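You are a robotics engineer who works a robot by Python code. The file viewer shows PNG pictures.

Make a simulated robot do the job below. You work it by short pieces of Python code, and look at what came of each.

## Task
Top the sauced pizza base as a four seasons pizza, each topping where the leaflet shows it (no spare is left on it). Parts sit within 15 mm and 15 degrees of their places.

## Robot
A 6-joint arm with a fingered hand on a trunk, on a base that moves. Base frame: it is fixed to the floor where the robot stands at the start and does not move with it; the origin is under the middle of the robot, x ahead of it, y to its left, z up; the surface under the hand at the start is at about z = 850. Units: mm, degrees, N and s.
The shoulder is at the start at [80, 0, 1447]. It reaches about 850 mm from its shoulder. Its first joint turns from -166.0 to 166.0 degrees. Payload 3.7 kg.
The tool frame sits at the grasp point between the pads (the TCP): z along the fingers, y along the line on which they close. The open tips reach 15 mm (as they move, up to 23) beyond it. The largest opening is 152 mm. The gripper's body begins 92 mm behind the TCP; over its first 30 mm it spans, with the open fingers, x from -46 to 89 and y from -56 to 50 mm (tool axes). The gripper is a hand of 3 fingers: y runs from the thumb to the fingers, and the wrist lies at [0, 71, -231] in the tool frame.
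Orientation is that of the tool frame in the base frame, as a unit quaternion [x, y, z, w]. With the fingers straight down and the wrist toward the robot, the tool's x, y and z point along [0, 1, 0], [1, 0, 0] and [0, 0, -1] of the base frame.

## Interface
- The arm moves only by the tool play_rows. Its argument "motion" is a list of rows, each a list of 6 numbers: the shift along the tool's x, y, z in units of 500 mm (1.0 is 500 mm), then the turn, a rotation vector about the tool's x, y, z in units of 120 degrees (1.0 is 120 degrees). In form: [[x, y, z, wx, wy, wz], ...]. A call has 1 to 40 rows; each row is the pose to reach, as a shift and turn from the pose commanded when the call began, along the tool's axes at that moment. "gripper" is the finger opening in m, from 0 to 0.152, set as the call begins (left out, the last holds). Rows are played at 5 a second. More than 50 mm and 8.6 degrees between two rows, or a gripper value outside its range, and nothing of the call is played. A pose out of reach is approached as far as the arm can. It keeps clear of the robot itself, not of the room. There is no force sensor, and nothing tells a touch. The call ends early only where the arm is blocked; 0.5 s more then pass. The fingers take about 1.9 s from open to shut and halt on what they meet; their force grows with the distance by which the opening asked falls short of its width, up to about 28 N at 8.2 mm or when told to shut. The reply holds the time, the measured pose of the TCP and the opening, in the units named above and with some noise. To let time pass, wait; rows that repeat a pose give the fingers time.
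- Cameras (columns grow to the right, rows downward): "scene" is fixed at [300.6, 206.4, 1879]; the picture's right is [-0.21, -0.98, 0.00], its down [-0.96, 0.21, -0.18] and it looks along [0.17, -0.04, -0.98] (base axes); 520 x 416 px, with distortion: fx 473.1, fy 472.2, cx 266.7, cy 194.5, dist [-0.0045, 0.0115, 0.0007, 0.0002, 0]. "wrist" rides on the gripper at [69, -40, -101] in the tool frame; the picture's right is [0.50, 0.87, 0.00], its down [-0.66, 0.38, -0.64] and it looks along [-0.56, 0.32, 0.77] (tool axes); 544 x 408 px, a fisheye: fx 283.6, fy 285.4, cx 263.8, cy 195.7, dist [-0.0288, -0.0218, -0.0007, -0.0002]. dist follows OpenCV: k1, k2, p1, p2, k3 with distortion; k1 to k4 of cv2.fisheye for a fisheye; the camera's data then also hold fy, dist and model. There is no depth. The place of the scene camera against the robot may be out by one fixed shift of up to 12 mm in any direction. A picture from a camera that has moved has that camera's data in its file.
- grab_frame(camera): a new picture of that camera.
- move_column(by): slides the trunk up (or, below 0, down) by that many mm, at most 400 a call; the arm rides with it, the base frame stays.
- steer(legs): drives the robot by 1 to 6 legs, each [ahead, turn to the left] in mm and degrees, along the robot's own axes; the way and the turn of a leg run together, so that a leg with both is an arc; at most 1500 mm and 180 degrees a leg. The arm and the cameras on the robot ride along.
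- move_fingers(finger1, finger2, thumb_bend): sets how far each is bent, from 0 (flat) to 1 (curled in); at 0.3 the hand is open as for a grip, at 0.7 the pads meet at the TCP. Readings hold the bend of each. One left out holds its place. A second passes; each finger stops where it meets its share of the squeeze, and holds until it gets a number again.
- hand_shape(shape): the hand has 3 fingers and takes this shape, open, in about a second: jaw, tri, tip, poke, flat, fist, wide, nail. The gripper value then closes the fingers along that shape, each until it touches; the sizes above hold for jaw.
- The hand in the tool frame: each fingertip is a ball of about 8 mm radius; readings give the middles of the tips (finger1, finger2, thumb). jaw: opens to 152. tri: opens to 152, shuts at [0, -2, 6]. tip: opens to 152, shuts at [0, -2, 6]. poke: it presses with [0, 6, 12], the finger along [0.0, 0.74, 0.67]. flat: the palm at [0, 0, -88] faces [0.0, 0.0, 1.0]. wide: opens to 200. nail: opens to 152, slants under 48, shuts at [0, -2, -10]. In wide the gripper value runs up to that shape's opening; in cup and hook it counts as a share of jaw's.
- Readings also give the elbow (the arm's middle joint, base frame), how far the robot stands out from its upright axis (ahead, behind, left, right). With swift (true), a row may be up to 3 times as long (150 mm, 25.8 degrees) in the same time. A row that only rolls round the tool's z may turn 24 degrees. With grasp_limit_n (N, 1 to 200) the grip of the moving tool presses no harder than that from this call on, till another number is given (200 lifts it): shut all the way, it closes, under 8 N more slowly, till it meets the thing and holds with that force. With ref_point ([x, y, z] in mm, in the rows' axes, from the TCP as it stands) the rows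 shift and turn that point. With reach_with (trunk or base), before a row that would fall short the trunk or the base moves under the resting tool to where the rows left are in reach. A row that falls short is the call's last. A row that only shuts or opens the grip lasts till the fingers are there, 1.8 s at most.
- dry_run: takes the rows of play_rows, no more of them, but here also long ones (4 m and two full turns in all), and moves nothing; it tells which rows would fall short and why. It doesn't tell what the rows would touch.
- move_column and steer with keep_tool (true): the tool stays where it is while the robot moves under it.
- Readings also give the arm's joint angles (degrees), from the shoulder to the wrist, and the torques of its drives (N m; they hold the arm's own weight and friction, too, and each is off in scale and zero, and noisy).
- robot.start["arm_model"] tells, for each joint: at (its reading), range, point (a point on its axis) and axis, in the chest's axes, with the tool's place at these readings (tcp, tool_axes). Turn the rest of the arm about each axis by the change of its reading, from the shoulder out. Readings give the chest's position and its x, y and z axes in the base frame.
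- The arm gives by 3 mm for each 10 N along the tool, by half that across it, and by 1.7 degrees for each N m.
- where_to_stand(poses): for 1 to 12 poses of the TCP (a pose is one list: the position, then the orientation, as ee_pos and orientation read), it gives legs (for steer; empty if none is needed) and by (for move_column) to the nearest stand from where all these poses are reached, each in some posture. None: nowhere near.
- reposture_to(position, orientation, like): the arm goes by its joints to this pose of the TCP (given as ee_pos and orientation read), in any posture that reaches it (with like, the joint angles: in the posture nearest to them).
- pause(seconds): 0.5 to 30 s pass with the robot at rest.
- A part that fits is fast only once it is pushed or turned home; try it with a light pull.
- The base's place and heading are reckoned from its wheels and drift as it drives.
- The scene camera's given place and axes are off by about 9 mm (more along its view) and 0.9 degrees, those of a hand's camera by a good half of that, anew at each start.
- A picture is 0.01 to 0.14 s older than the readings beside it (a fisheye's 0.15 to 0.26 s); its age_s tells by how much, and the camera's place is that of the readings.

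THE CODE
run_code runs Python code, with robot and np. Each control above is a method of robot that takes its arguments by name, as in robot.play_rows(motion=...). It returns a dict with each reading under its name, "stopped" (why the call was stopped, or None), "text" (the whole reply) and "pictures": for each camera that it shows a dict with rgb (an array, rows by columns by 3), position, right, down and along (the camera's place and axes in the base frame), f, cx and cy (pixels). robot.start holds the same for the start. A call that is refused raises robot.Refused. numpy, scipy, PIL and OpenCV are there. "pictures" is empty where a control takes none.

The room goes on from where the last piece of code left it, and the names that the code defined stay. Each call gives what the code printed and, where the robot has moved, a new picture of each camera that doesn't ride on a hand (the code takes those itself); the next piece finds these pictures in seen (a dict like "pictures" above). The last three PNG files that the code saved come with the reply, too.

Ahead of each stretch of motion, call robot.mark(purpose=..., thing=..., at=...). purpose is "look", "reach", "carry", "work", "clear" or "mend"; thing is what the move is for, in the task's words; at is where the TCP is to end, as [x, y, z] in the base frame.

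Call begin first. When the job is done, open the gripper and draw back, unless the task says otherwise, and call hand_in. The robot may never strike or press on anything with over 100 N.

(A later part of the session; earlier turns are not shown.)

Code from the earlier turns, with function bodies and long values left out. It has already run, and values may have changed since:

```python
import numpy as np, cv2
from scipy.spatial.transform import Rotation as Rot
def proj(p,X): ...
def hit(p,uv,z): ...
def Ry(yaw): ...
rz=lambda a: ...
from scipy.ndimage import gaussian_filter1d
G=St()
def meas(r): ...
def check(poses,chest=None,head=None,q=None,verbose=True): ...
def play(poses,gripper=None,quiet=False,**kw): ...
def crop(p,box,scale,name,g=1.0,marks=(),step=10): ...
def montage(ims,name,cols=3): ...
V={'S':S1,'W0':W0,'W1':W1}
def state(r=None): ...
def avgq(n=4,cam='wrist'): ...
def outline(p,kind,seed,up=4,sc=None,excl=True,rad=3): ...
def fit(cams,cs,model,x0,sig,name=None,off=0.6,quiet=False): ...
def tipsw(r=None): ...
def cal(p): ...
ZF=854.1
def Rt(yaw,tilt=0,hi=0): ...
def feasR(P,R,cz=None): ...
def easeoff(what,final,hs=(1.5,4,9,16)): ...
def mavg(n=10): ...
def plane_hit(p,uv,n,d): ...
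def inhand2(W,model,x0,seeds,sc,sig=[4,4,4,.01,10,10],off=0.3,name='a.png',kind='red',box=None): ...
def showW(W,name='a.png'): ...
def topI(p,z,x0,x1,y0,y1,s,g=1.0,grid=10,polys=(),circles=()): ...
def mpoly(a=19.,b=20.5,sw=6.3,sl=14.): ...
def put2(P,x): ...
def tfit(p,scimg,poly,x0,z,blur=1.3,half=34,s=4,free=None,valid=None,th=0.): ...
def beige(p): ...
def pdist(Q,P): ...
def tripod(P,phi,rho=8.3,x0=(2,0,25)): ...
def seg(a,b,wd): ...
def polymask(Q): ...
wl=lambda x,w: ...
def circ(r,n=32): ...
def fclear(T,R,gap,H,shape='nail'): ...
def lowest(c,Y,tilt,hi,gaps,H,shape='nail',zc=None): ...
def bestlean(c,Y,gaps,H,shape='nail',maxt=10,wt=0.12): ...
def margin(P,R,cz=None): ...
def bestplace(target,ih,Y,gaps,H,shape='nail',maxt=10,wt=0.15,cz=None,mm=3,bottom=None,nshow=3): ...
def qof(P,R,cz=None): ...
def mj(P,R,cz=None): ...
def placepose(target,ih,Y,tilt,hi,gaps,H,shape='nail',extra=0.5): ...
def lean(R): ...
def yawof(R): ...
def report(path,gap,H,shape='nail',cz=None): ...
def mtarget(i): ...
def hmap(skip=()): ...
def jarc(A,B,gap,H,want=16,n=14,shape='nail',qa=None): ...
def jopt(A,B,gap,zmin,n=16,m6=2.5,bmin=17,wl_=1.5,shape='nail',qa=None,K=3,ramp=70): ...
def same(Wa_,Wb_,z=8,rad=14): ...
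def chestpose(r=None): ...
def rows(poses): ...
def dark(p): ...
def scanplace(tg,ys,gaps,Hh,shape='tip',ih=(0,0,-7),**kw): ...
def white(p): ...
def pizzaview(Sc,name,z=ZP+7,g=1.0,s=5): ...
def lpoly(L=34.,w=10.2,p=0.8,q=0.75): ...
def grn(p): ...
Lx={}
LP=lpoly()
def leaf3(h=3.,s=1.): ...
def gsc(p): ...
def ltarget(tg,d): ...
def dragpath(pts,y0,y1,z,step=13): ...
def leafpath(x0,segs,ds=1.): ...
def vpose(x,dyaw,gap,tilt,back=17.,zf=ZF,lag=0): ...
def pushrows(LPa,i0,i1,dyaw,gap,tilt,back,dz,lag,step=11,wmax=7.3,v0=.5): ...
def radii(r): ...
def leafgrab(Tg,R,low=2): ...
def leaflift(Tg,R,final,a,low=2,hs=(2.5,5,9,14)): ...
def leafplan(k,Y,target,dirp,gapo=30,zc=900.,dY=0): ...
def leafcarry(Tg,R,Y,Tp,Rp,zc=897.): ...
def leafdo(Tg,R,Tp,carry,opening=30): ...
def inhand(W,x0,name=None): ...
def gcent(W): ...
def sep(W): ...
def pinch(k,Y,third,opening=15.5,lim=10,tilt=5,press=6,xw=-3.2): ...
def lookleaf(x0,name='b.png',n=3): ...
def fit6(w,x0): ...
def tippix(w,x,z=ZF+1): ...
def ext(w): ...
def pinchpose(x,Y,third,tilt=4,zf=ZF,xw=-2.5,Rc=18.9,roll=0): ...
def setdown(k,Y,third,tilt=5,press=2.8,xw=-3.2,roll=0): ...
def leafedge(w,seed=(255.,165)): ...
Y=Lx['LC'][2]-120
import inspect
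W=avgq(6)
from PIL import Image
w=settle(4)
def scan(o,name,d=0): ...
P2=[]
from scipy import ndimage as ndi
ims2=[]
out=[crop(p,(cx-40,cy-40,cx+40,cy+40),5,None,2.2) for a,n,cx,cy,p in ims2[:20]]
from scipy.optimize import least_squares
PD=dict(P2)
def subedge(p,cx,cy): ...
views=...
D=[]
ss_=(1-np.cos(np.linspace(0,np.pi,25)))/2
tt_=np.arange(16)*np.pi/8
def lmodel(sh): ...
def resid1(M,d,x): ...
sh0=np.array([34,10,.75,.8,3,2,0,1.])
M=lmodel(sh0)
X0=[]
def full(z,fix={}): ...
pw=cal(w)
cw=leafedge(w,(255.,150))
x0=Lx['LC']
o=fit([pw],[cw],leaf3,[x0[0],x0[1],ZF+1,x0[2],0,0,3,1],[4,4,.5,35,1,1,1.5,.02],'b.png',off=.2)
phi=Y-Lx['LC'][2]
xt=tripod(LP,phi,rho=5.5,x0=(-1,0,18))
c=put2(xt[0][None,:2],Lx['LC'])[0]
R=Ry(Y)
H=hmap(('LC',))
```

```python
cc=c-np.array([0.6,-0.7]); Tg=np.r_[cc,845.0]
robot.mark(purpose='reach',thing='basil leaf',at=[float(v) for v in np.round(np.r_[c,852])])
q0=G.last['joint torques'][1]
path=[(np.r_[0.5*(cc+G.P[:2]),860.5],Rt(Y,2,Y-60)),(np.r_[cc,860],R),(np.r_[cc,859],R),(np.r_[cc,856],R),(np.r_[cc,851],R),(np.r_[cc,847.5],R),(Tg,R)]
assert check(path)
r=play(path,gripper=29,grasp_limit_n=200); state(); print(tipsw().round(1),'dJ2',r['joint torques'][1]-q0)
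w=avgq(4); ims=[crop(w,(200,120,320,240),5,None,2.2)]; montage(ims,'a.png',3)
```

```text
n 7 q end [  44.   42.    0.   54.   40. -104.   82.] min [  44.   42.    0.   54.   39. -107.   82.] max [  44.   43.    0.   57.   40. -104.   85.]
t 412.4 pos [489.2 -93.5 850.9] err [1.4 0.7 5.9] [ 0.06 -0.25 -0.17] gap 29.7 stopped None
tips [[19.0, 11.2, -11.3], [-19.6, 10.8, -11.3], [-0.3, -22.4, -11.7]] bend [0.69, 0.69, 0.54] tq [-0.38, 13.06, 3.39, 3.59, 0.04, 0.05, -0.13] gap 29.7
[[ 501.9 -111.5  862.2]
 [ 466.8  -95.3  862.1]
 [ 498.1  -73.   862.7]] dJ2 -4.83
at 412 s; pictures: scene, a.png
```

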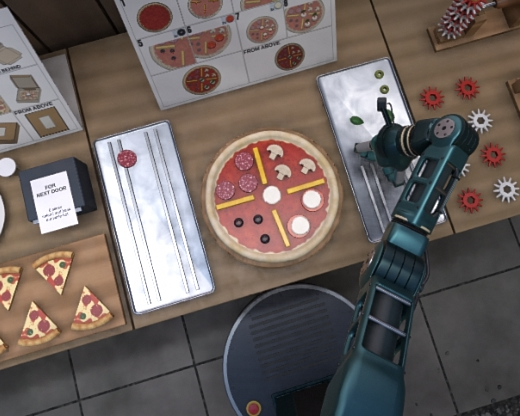

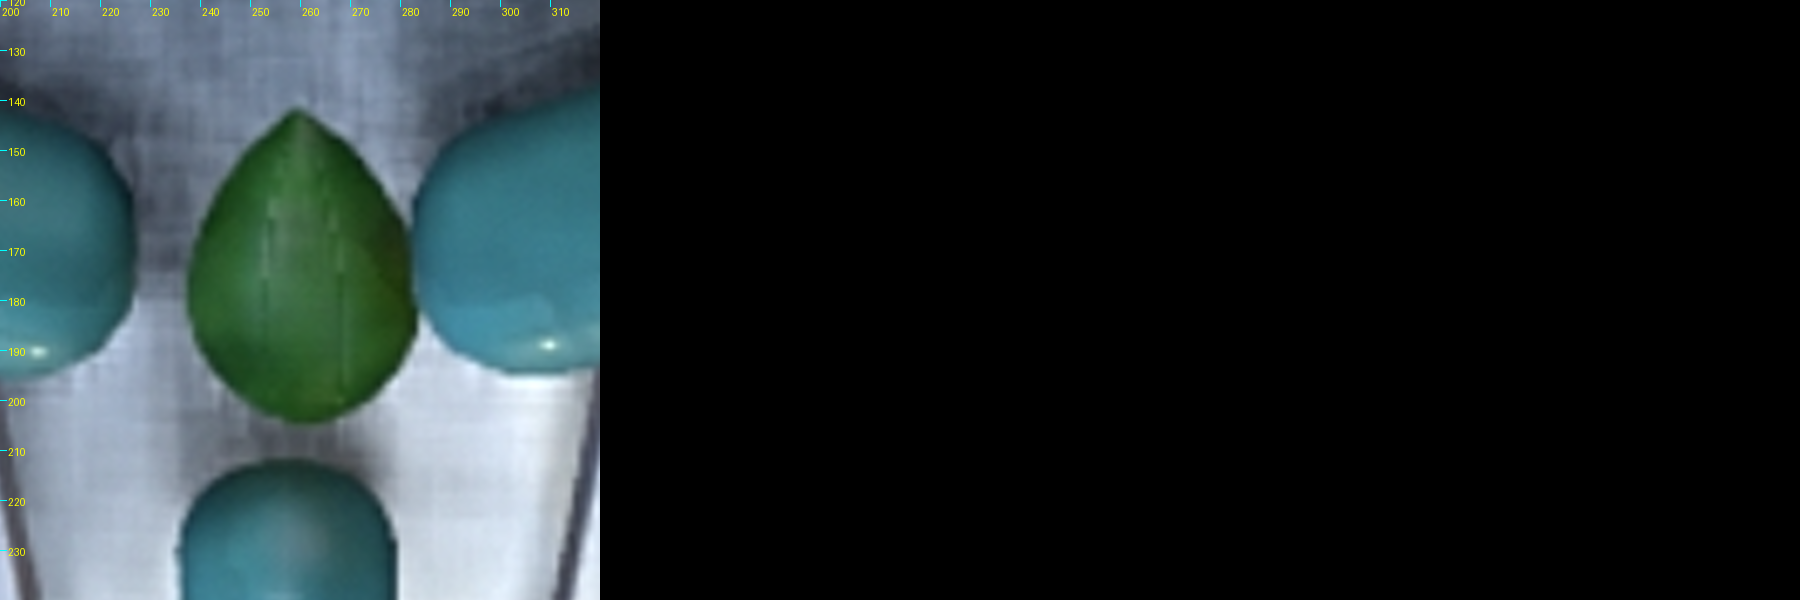

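```python
r=play([(Tg,R)],gripper=0,grasp_limit_n=16); state(); print(tipsw().round(1),radii(r).round(1))
w=avgq(4); ims.append(crop(w,(200,120,320,240),5,None,2.2)); montage(ims,'a.png',3); print(r['text'][:600])
```

```text
t 413.1 pos [489.2 -94.1 853. ] err [1.4 0.1 8. ] [-0.1  -0.45 -0.17] gap 19.3 stopped None
tips [[15.0, 8.4, -10.1], [-16.3, 9.1, -9.7], [0.2, -17.5, -10.4]] bend [0.71, 0.71, 0.58] tq [-0.34, 12.04, 3.01, 3.25, -0.04, -0.34, 0.02] gap 19.3
[[ 499.4 -107.9  863.2]
 [ 470.5  -95.7  862.6]
 [ 496.5  -78.2  863.4]] [17.2 18.7 17.5]
time: 413.1
ee_pos: [489.2, -94.1, 853.0]
orientation: [0.978, -0.21, 0.004, 0.0]
finger_gap: 19.3
shape: nail
bend: [0.71, 0.71, 0.58]
fingertips: [[15.0, 8.4, -10.1], [-16.3, 9.1, -9.7], [0.2, -17.5, -10.4]]
joint angles: [44.1, 42.0, 0.0, 55.3, 40.2, -104.6, 83.3]
joint torques: [-0.34, 12.04, 3.01, 3.25, -0.04, -0.34, 0.02]
elbow: [253.6, 6.3, 1086.4]
joints allow a turn about the tool's z of: [90.0, -40.0]
trunk travel left (down, up): [-673.0, 167.0]
robot x, y, heading: [-25.9, 162.0, 5.4]
stands out: [597.0, 268.0, 304.0, 422.0]
chest position: [-25.8, 160.0, 1314.4]
chest axes: [[0.99
at 413 s; pictures: scene, a.png
```

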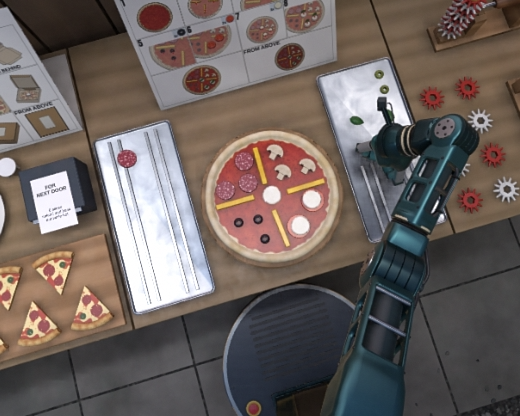

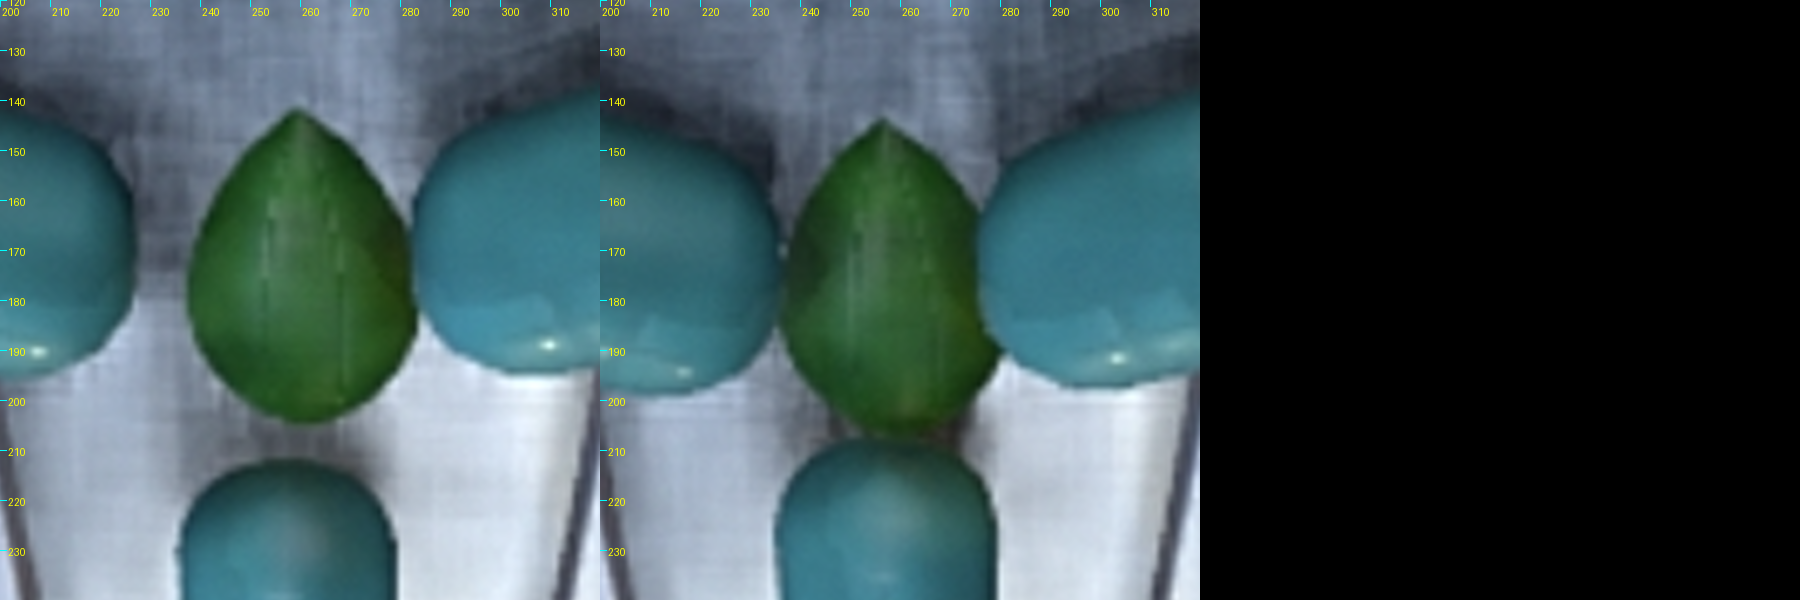

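```python
robot.mark(purpose='carry',thing='basil leaf',at=[457,168,884])
r=play([(Tg+[0,0,1.5],R),(Tg+[0,0,3],R)]); state(); print(tipsw().round(1),radii(r).round(1))
w=avgq(4); ims.append(crop(w,(200,120,320,240),5,None,2.2)); montage(ims,'a.png',3)
```

```text
t 414.0 pos [490.  -94.5 852.3] err [ 2.2 -0.3  4.3] [-0.07 -0.34 -0.17] gap 17.6 stopped None
tips [[9.3, 5.0, -11.1], [-17.4, 9.6, -10.2], [0.5, -20.0, -10.2]] bend [0.74, 0.7, 0.56] tq [-0.21, 13.23, 3.36, 3.52, 0.35, -0.81, 0.15] gap 17.6
[[ 496.4 -102.9  863.4]
 [ 470.1  -96.1  862.4]
 [ 498.6  -76.5  862.5]] [10.6 19.9 20. ]
at 414 s; pictures: scene, a.png
```

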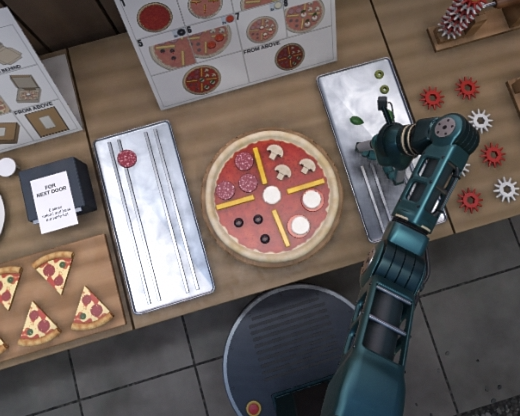

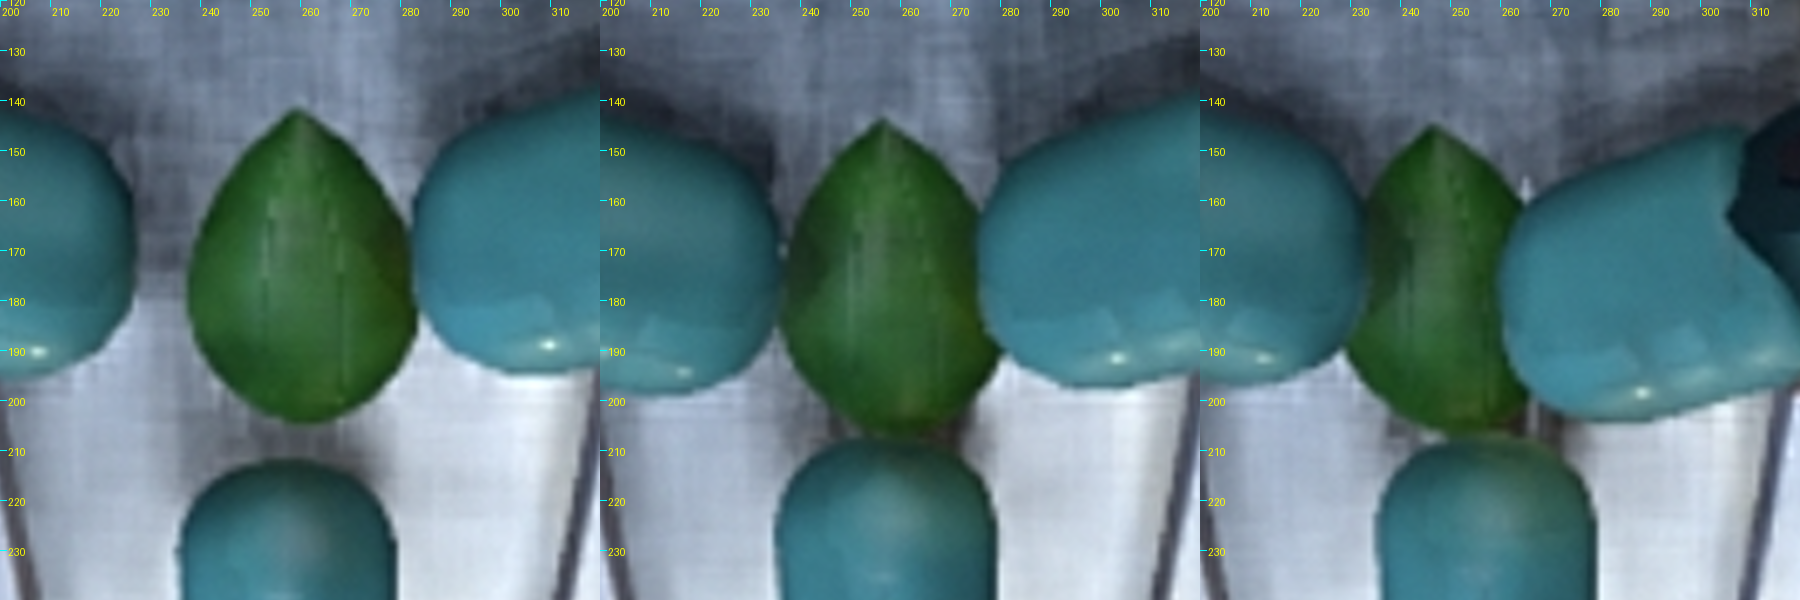

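```python
r=play([(Tg+[0,0,6],R),(Tg+[0,0,10],R),(Tg+[0,0,15],R)]); state(); print(tipsw().round(1),radii(r).round(1))
w=avgq(4); ims.append(crop(w,(200,120,320,240),5,None,2.2)); montage(ims[-3:],'a.png',3)
```

```text
t 415.1 pos [489.2 -93.8 860.8] err [1.4 0.4 0.8] [-0.02 -0.11 -0.31] gap 5.4 stopped None
tips [[4.1, 1.8, -10.1], [-12.1, 6.1, -10.2], [-0.6, -13.6, -9.3]] bend [0.76, 0.73, 0.6] tq [-0.43, 17.86, 3.04, 5.81, 0.7, -0.39, -0.02] gap 5.4
[[492.2 -97.1 870.9]
 [475.6 -94.4 871. ]
 [494.2 -81.2 870.1]] [ 4.5 13.6 13.6]
at 415 s; pictures: scene, a.png
```

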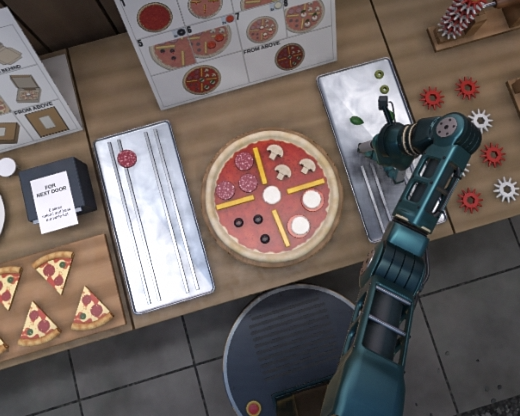

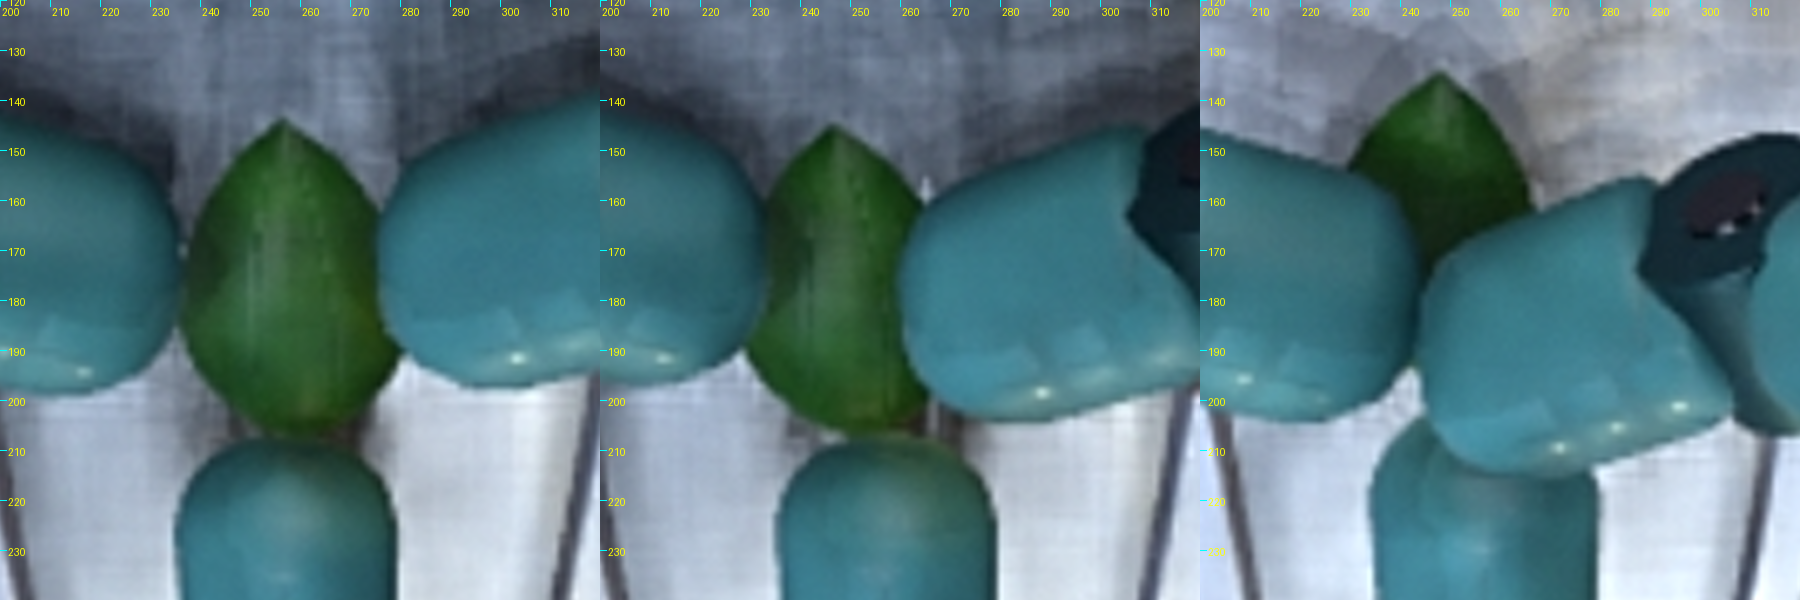

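```python
robot.mark(purpose='mend',thing='basil leaf',at=[488,-91,860])
r=play([(G.P+[0,2,0],R)]*1+[(G.P+[0,3,0],R)]*3,gripper=28,grasp_limit_n=200); state()
w=avgq(4); pw=cal(w); cw=leafedge(w,(255.,165)); x0=Lx['LC']
o=fit([pw],[cw],leaf3,[x0[0],x0[1]+3,ZF+1,x0[2],0,0,3,1],[4,4,.5,35,1,1,1.5,.02],'b.png',off=.2); print(o.round(2)[[0,1,3]])
ims=[crop(w,(200,120,320,240),5,None,2.2)]; montage(ims,'a.png',3)
```

```text
t 416.1 pos [489.1 -89.4 860.9] err [1.3 1.8 0.9] [-0.02 -0.11 -0.31] gap 27.3 stopped None
tips [[18.9, 11.3, -9.6], [-18.5, 11.4, -9.9], [0.5, -21.3, -9.9]] bend [0.68, 0.68, 0.54] tq [-0.29, 16.81, 3.64, 5.48, 0.74, -0.42, 0.03] gap 27.3
fit [ 4.922e+02 -8.710e+01  8.550e+02  1.000e+00 -2.000e-01  0.000e+00
  3.000e+00  1.000e+00] med res 0.22 n 169
[492.24 -87.09   1.05]
at 416 s; pictures: scene, b.png, a.png
```

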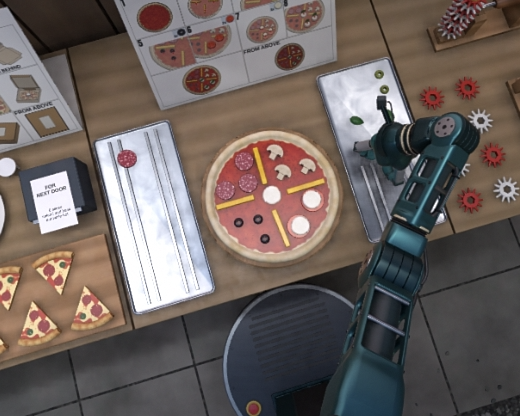

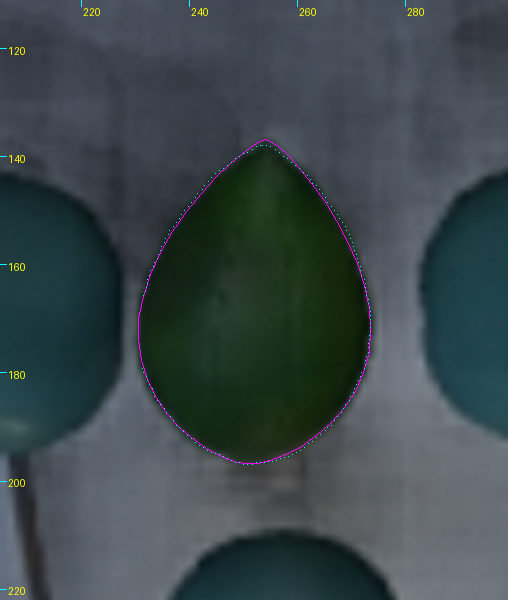

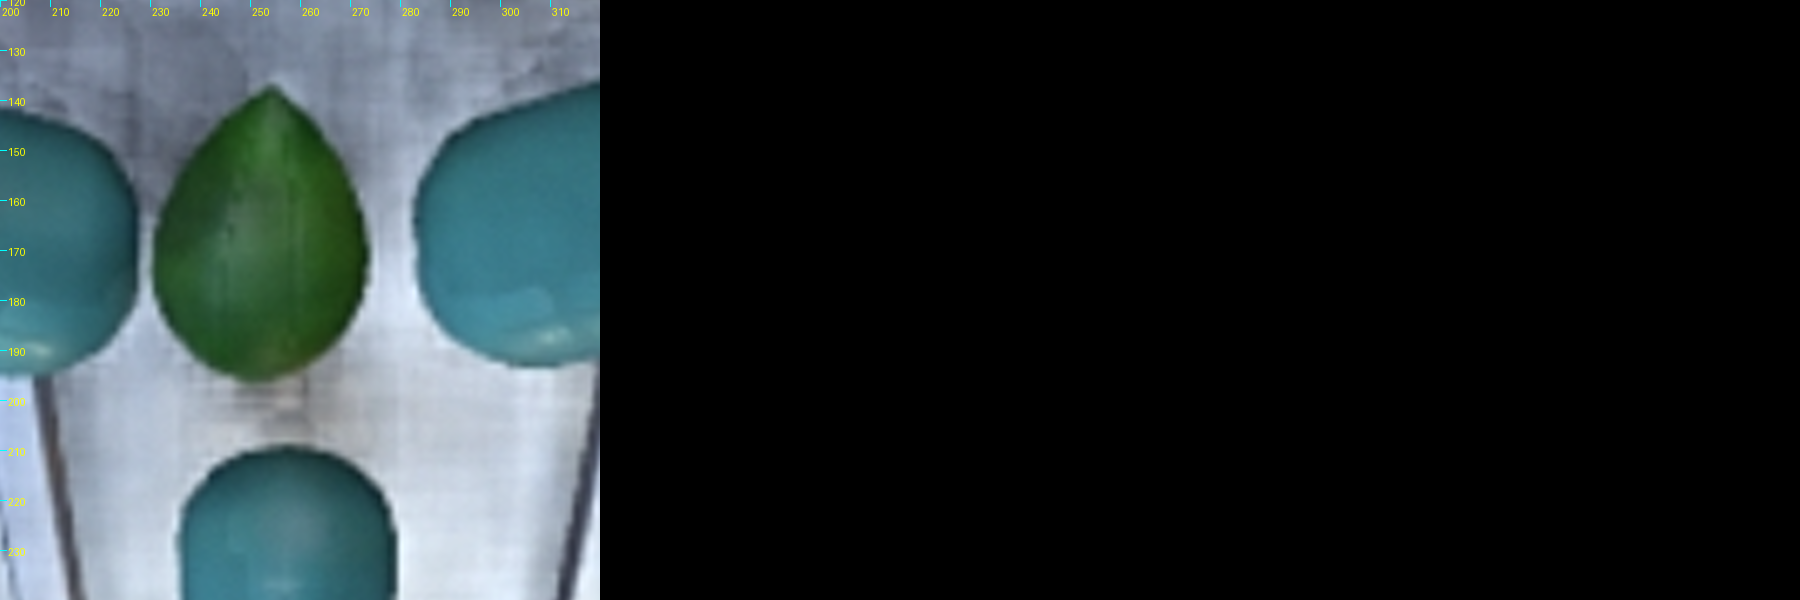

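```python
Lx['LC']=o[[0,1,3]]; Y=-118.5; R=Ry(Y)
cc=np.array([486.2,-89.0]); Tg=np.r_[cc,851.2]
robot.mark(purpose='reach',thing='basil leaf',at=[487,-87,853])
path=[(np.r_[cc,858],R),(np.r_[cc,854],R),(Tg,R)]; assert check(path)
r=play(path); state(); print(tipsw().round(1),(tipsw()[:,2]-ZF).round(1))
w=avgq(4); ims=[crop(w,(200,120,320,240),5,None,2.2)]; montage(ims,'a.png',3)
```

```text
n 3 q end [  44.   39.    0.   60.   41. -104.   89.] min [  44.   39.    0.   60.   41. -105.   89.] max [  44.   39.    0.   62.   41. -104.   89.]
t 417.0 pos [486.6 -89.  850.5] err [ 0.4  0.  -0.7] [ 0.08 -0.14 -0.21] gap 27.4 stopped None
tips [[18.9, 11.3, -9.6], [-19.4, 10.8, -9.9], [0.5, -21.3, -9.9]] bend [0.68, 0.69, 0.54] tq [0.31, 16.17, 2.81, 4.68, 0.51, -0.24, -0.02] gap 27.4
[[ 497.7 -108.   860.1]
 [ 464.4  -89.2  860.3]
 [ 497.2  -70.6  860.5]] [6.  6.2 6.4]
at 417 s; pictures: scene, a.png
```

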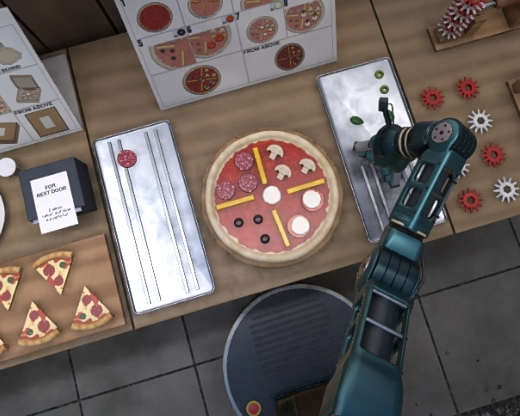

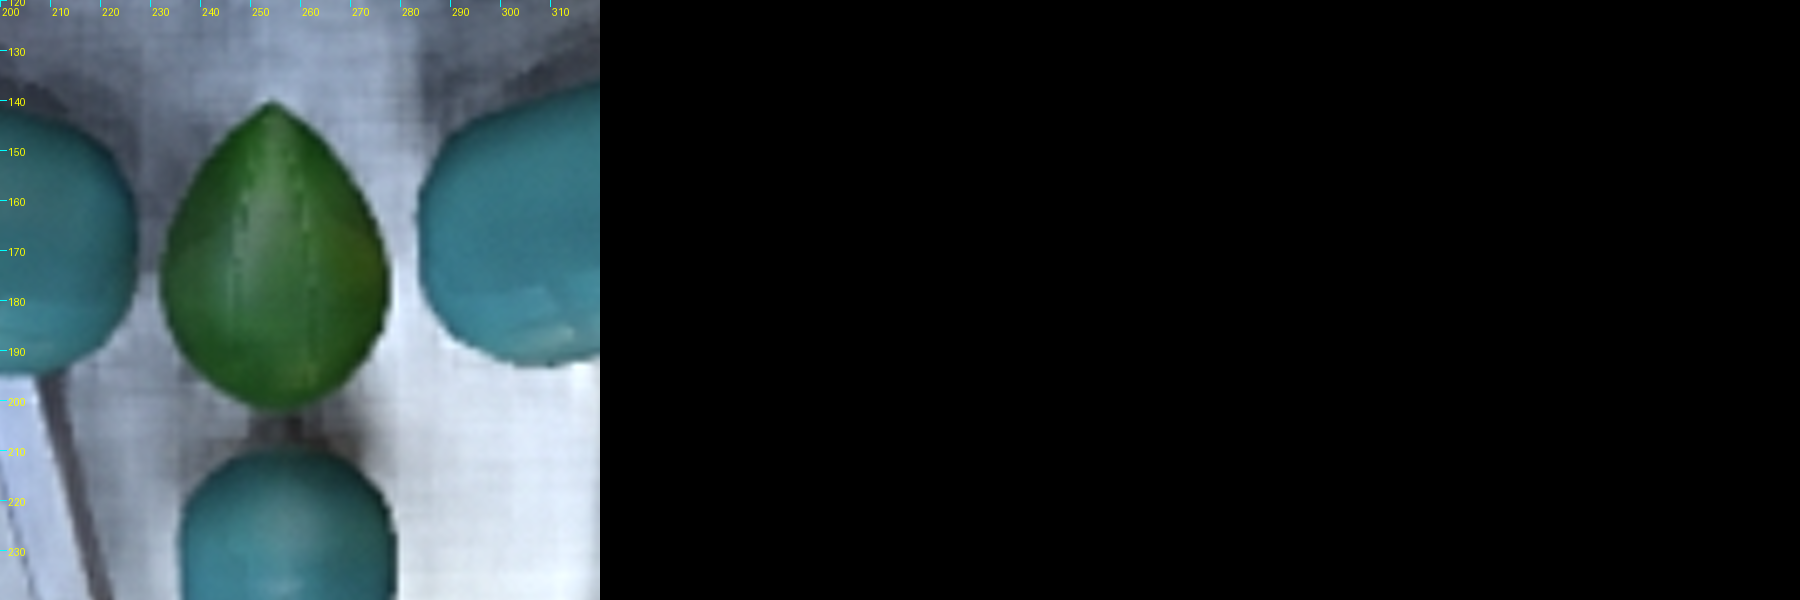

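```python
rr=[robot.grab_frame(camera='wrist') for i in range(10)]
print(rr[0].keys())
print([np.round(x['pictures']['wrist']['position'],1).tolist() for x in rr])
print([x.get('ee_pos') for x in rr], [x.get('time') for x in rr])
```

```text
dict_keys(['stopped', 'text', 'taken', 'pictures'])
[[567.7, -87.2, 954.1], [567.7, -87.2, 954.1], [567.7, -87.2, 954.1], [567.7, -87.2, 954.1], [567.7, -87.2, 954.1], [567.7, -87.2, 954.1], [567.7, -87.2, 954.1], [567.7, -87.2, 954.1], [567.7, -87.2, 954.1], [567.7, -87.2, 954.1]]
[None, None, None, None, None, None, None, None, None, None] [None, None, None, None, None, None, None, None, None, None]
at 417 s; pictures: none, as the robot has not moved
```

```python
Cm=np.array([[0.50,0.87,0.0],[-0.66,0.38,-0.64],[-0.56,0.32,0.77]]).T
u_,s_,v_=np.linalg.svd(Cm); Cm=u_@v_
def tcpcam(p):
    Rw=np.array([p['right'],p['down'],p['along']],float).T; Rt_=Rw@Cm.T
    return np.array(p['position'])-Rt_@np.array([69,-40,-101.]),Rt_
print(G.last['text'])
for nm,p in [('now',w),('W407',W)]+[('last',G.last['pictures'].get('wrist'))]:
    if p is None: continue
    P_,R_=tcpcam(p); print(nm,p['position'],P_.round(1),np.degrees(Rot.from_matrix(R_@G.R.T).as_rotvec()).round(2))
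print(robot.start['text'][:3000] if 'text' in robot.start else robot.start.keys())
```

```text
time: 417.0
ee_pos: [486.6, -89.0, 850.5]
orientation: [0.969, -0.248, 0.001, -0.001]
finger_gap: 27.4
shape: nail
bend: [0.68, 0.69, 0.54]
fingertips: [[18.9, 11.3, -9.6], [-19.4, 10.8, -9.9], [0.5, -21.3, -9.9]]
joint angles: [44.0, 39.5, 0.0, 60.3, 40.8, -103.9, 88.7]
joint torques: [0.31, 16.17, 2.81, 4.68, 0.51, -0.24, -0.02]
elbow: [245.3, 13.1, 1074.9]
joints allow a turn about the tool's z of: [80.0, -50.0]
trunk travel left (down, up): [-673.0, 167.0]
robot x, y, heading: [-25.9, 162.0, 5.4]
stands out: [595.0, 268.0, 304.0, 415.0]
chest position: [-22.8, 158.7, 1313.6]
chest axes: [[0.9957, 0.0927, -0.0001], [-0.0927, 0.9957, 0.0003], [0.0001, -0.0002, 1.0]]
now [567.7 -87.2 954.1] [487.9 -89.5 853.2] [-0.01  0.06  0.02]
W407 [567.6 -85.5 950. ] [481.3 -94.9 855. ] [-0.54  4.1   4.34]
time: 0.0
ee_pos: [518.9, -133.2, 922.4]
orientation: [0.707, 0.707, 0.0, 0.0]
finger_gap: 152.0
shape: jaw
bend: [0.3, 0.3, 0.3]
fingertips: [[73.0, 42.5, 5.8], [-72.8, 42.0, 5.4], [0.3, -83.4, 5.9]]
joint angles: [14.7, 48.8, 0.0, 27.7, -10.4, -115.2, -15.9]
joint torques: [-0.85, 17.85, 2.93, 4.7, -0.02, -1.07, -0.02]
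elbow: [351.3, -71.6, 1251.4]
trunk travel left (down, up): [-807.0, 33.0]
robot x, y, heading: [-2.5, 0.2, 0.0]
stands out: [646.0, 268.0, 304.0, 304.0]
chest position: [0.5, -0.1, 1447.7]
chest axes: [[1.0, 0.0, 0.0], [0.0, 1.0, 0.0], [0.0, 0.0, 1.0]]
at 417 s; pictures: none, as the robot has not moved
```

```python
def snap(tag='',box=(200,120,320,240),keep=3):
    global w
    w=avgq(4); P_,R_=tcpcam(w); print(tag,'t',G.last['time'],'tcp',P_.round(1),'cmdz %.1f'%G.P[2],'rad',radii(G.last).round(1),'tz',np.array(G.last['fingertips'])[:,2],'J2',G.last['joint torques'][1])
    ims.append(crop(w,box,5,None,2.2)); montage(ims[-keep:],'a.png',3)
r=play([(Tg,R)],gripper=0,grasp_limit_n=2,quiet=True); snap('shut')
G.last=robot.pause(seconds=0.5); snap('wait')
```

```text
shut t 418.1 tcp [487.8 -89.9 853.5] cmdz 851.2 rad [10.5 17.8 18.8] tz [ -9.6  -9.8 -10.1] J2 15.09
wait t 418.6 tcp [488.2 -87.8 855.6] cmdz 851.2 rad [ 8.4 16.2 17.8] tz [-11.1 -10.9 -10.1] J2 15.39
at 419 s; pictures: scene, a.png
```

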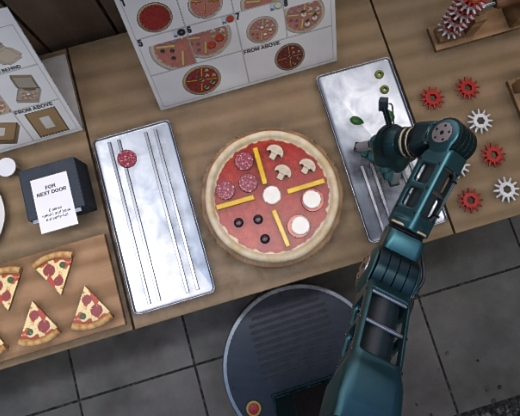

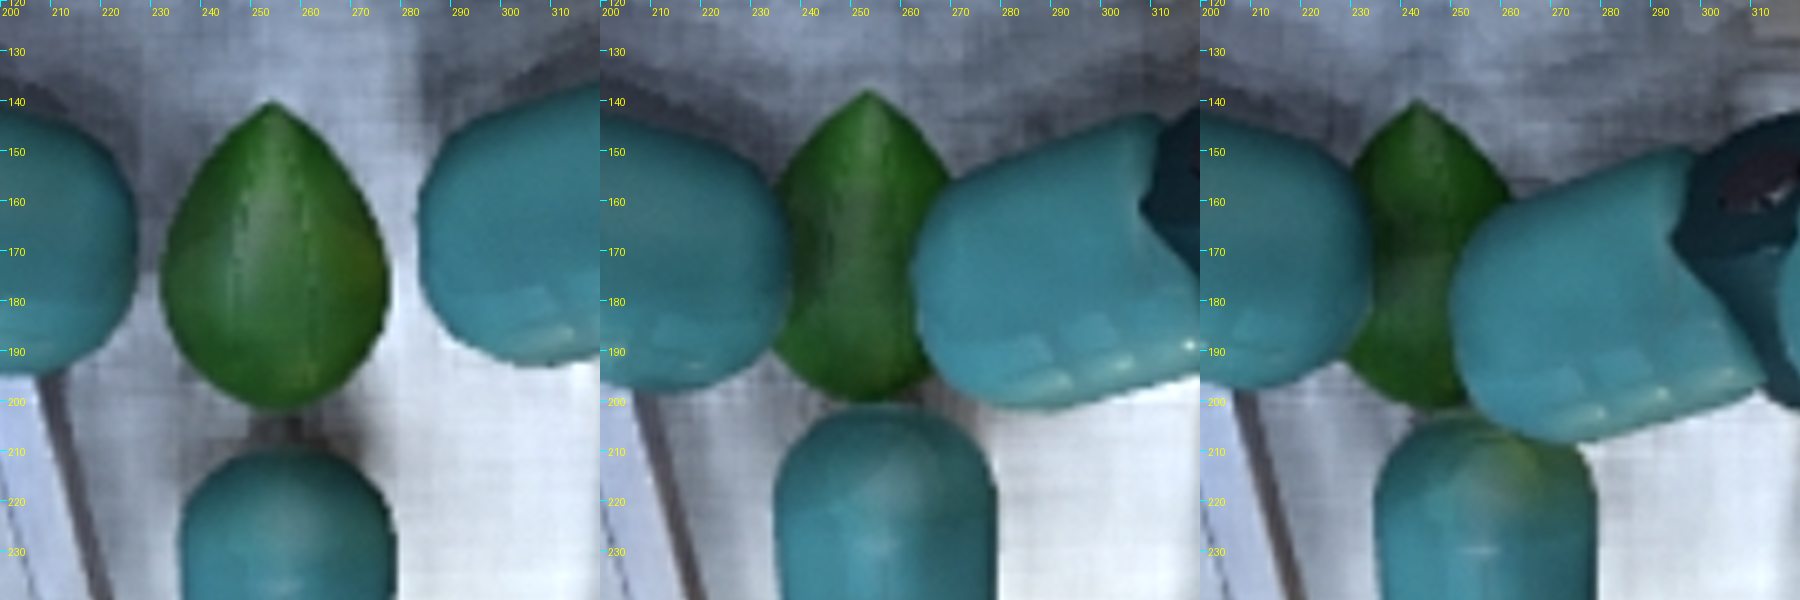

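```python
robot.mark(purpose='mend',thing='basil leaf',at=[494,-85,859])
r=play([(Tg+[0,0,3],R),(Tg+[1,1,6],R),(Tg+[3,3,7],R),(Tg+[5,4,7],R),(Tg+[5,4,7],R)],gripper=28,grasp_limit_n=200,quiet=True); snap('open')
pw=cal(w); cw=leafedge(w,(252.,175)); x0=Lx['LC']
o=fit([pw],[cw],leaf3,[x0[0],x0[1]+3,ZF+1,x0[2],0,0,3,1],[4,4,.5,35,1,1,1.5,.02],'b.png',off=.2); print(o.round(2)[[0,1,3]])
```

```text
open t 419.8 tcp [491.1 -83.8 858.7] cmdz 858.2 rad [22.2 22.2 23. ] tz [ -9.9  -9.9 -10. ] J2 17.09
fit [ 4.925e+02 -8.410e+01  8.550e+02  1.000e+00 -7.000e-01  0.000e+00
  3.000e+00  1.000e+00] med res 0.16 n 162
[492.52 -84.08   1.04]
at 420 s; pictures: scene, a.png, b.png
```

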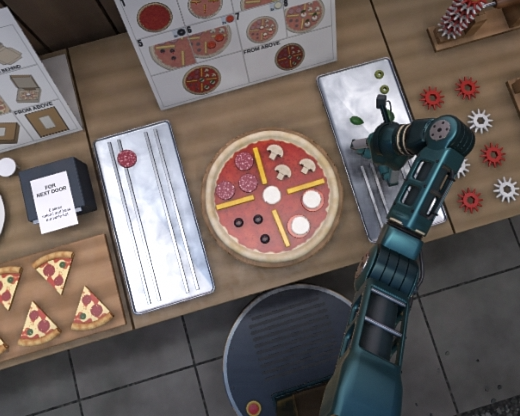

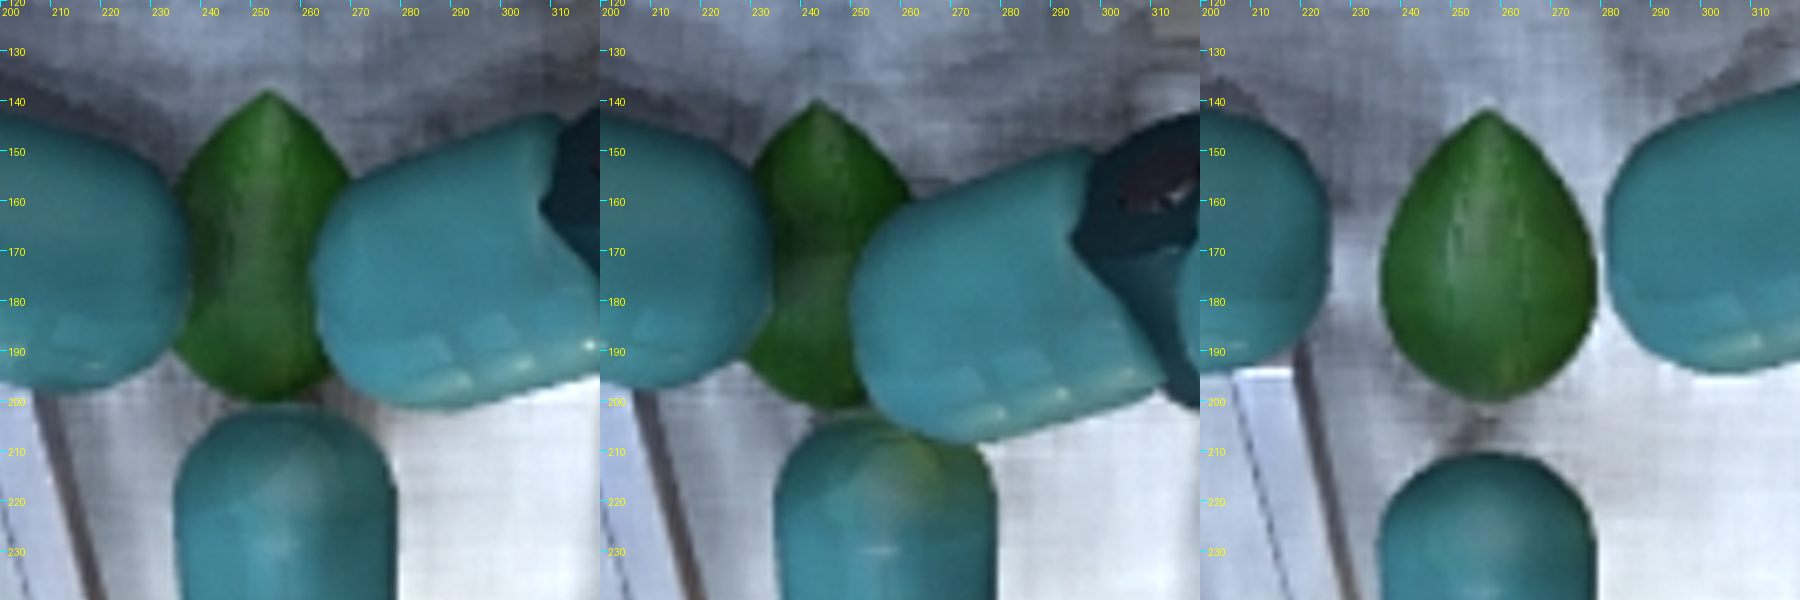

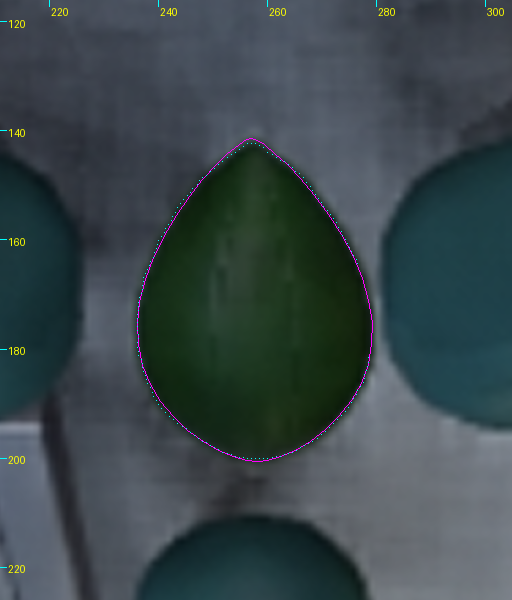

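```python
Lx['LC']=o[[0,1,3]]
Tt=np.array([500.2,-84.8,852.0]); robot.mark(purpose='work',thing='basil leaf',at=[500,-84,853])
r=play([(Tt+[-3,0,6],R),(Tt+[0,0,5],R),(Tt+[0,0,2],R),(Tt,R),(Tt,R)],quiet=True); snap('press',box=(200,130,320,250)); print(tippix(w,Lx['LC']), ext(w))
```

```text
press t 420.9 tcp [501.1 -83.4 855.4] cmdz 852.0 rad [22.2 21.7 23. ] tz [ -9.9 -10.9 -10. ] J2 15.85
Traceback (most recent call last):
  File "code275", line 3, in <module>
    r=play([(Tt+[-3,0,6],R),(Tt+[0,0,5],R),(Tt+[0,0,2],R),(Tt,R),(Tt,R)],quiet=True); snap('press',box=(200,130,320,250)); print(tippix(w,Lx['LC']), ext(w))
                                                                                                                                                     ~~~^^^
  File "code237", line 4, in ext
    cw=outline(w,'green',np.array([255.,165]),sc=gsc(w),excl=False); return cw[cw[:,1].argmin()].round(1),cw[cw[:,1].argmax()].round(1)
  File "code31", line 19, in outline
    c=np.concatenate(out)
ValueError: need at least one array to concatenate
at 421 s; pictures: scene, a.png
```

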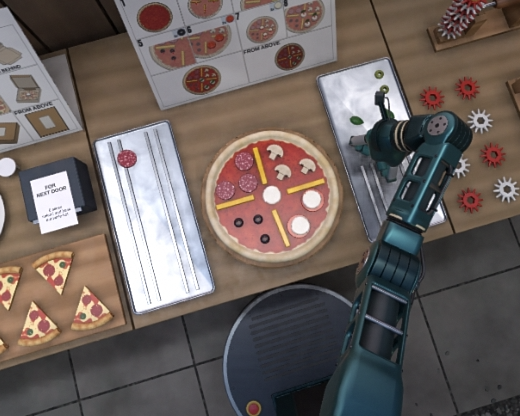

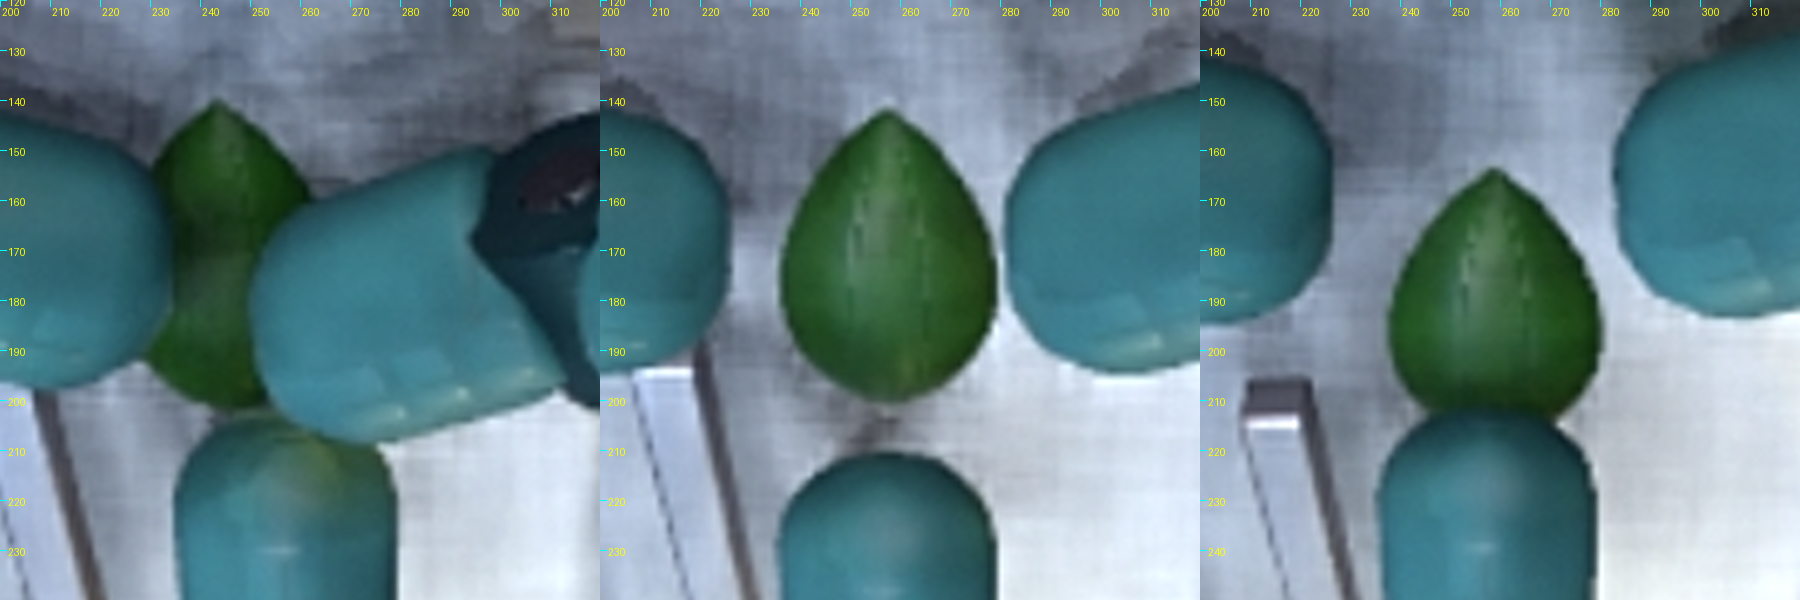

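```python
print(tippix(w,Lx['LC']))
pw=cal(w); cw=leafedge(w,(259.,190)); x0=Lx['LC']
o=fit([pw],[cw],leaf3,[x0[0],x0[1],ZF+1,x0[2],0,0,3,1],[4,4,.5,35,1,20,1.5,.02],'b.png',off=.2); print(o.round(2))
print(tipsw().round(1)); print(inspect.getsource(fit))
```

```text
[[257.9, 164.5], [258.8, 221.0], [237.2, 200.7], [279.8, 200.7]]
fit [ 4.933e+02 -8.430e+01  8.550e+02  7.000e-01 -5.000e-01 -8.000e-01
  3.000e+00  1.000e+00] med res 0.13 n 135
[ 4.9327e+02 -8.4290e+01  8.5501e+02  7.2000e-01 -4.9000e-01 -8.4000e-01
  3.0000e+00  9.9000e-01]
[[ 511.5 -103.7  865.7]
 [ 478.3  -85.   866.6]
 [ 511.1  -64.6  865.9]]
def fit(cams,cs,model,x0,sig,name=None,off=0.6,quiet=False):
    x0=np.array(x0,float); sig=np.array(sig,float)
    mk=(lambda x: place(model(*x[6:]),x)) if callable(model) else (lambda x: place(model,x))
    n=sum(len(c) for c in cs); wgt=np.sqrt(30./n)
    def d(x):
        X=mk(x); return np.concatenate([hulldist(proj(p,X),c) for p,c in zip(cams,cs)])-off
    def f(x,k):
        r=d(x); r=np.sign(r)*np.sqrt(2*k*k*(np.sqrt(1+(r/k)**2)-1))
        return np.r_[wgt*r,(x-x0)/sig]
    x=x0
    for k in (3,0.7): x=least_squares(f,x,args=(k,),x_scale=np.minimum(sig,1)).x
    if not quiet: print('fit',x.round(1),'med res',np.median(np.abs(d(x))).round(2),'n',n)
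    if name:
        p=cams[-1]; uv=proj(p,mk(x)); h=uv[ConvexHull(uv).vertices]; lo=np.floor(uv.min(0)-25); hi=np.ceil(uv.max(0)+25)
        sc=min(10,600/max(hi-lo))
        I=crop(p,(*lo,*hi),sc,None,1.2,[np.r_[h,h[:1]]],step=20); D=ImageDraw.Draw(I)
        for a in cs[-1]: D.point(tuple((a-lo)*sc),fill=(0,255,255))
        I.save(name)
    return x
at 421 s; pictures: b.png
```

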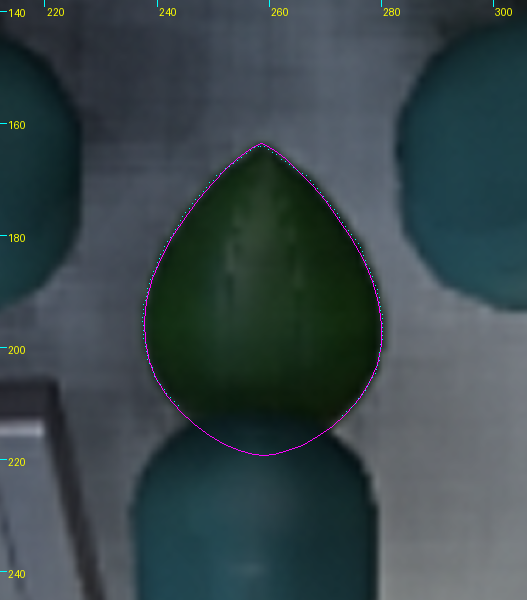

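```python
wf=avgq(8)
Image.fromarray(np.clip((np.clip(wf['rgb'],0,255)/255.)**0.7*255,0,255).astype(np.uint8)).resize((1632,1224),Image.LANCZOS).save('a.png')
Image.fromarray(np.clip(V['W11']['rgb'],0,255).astype(np.uint8)).resize((1632,1224),Image.LANCZOS).save('b.png')
```

```text
at 421 s; pictures: a.png, b.png
```

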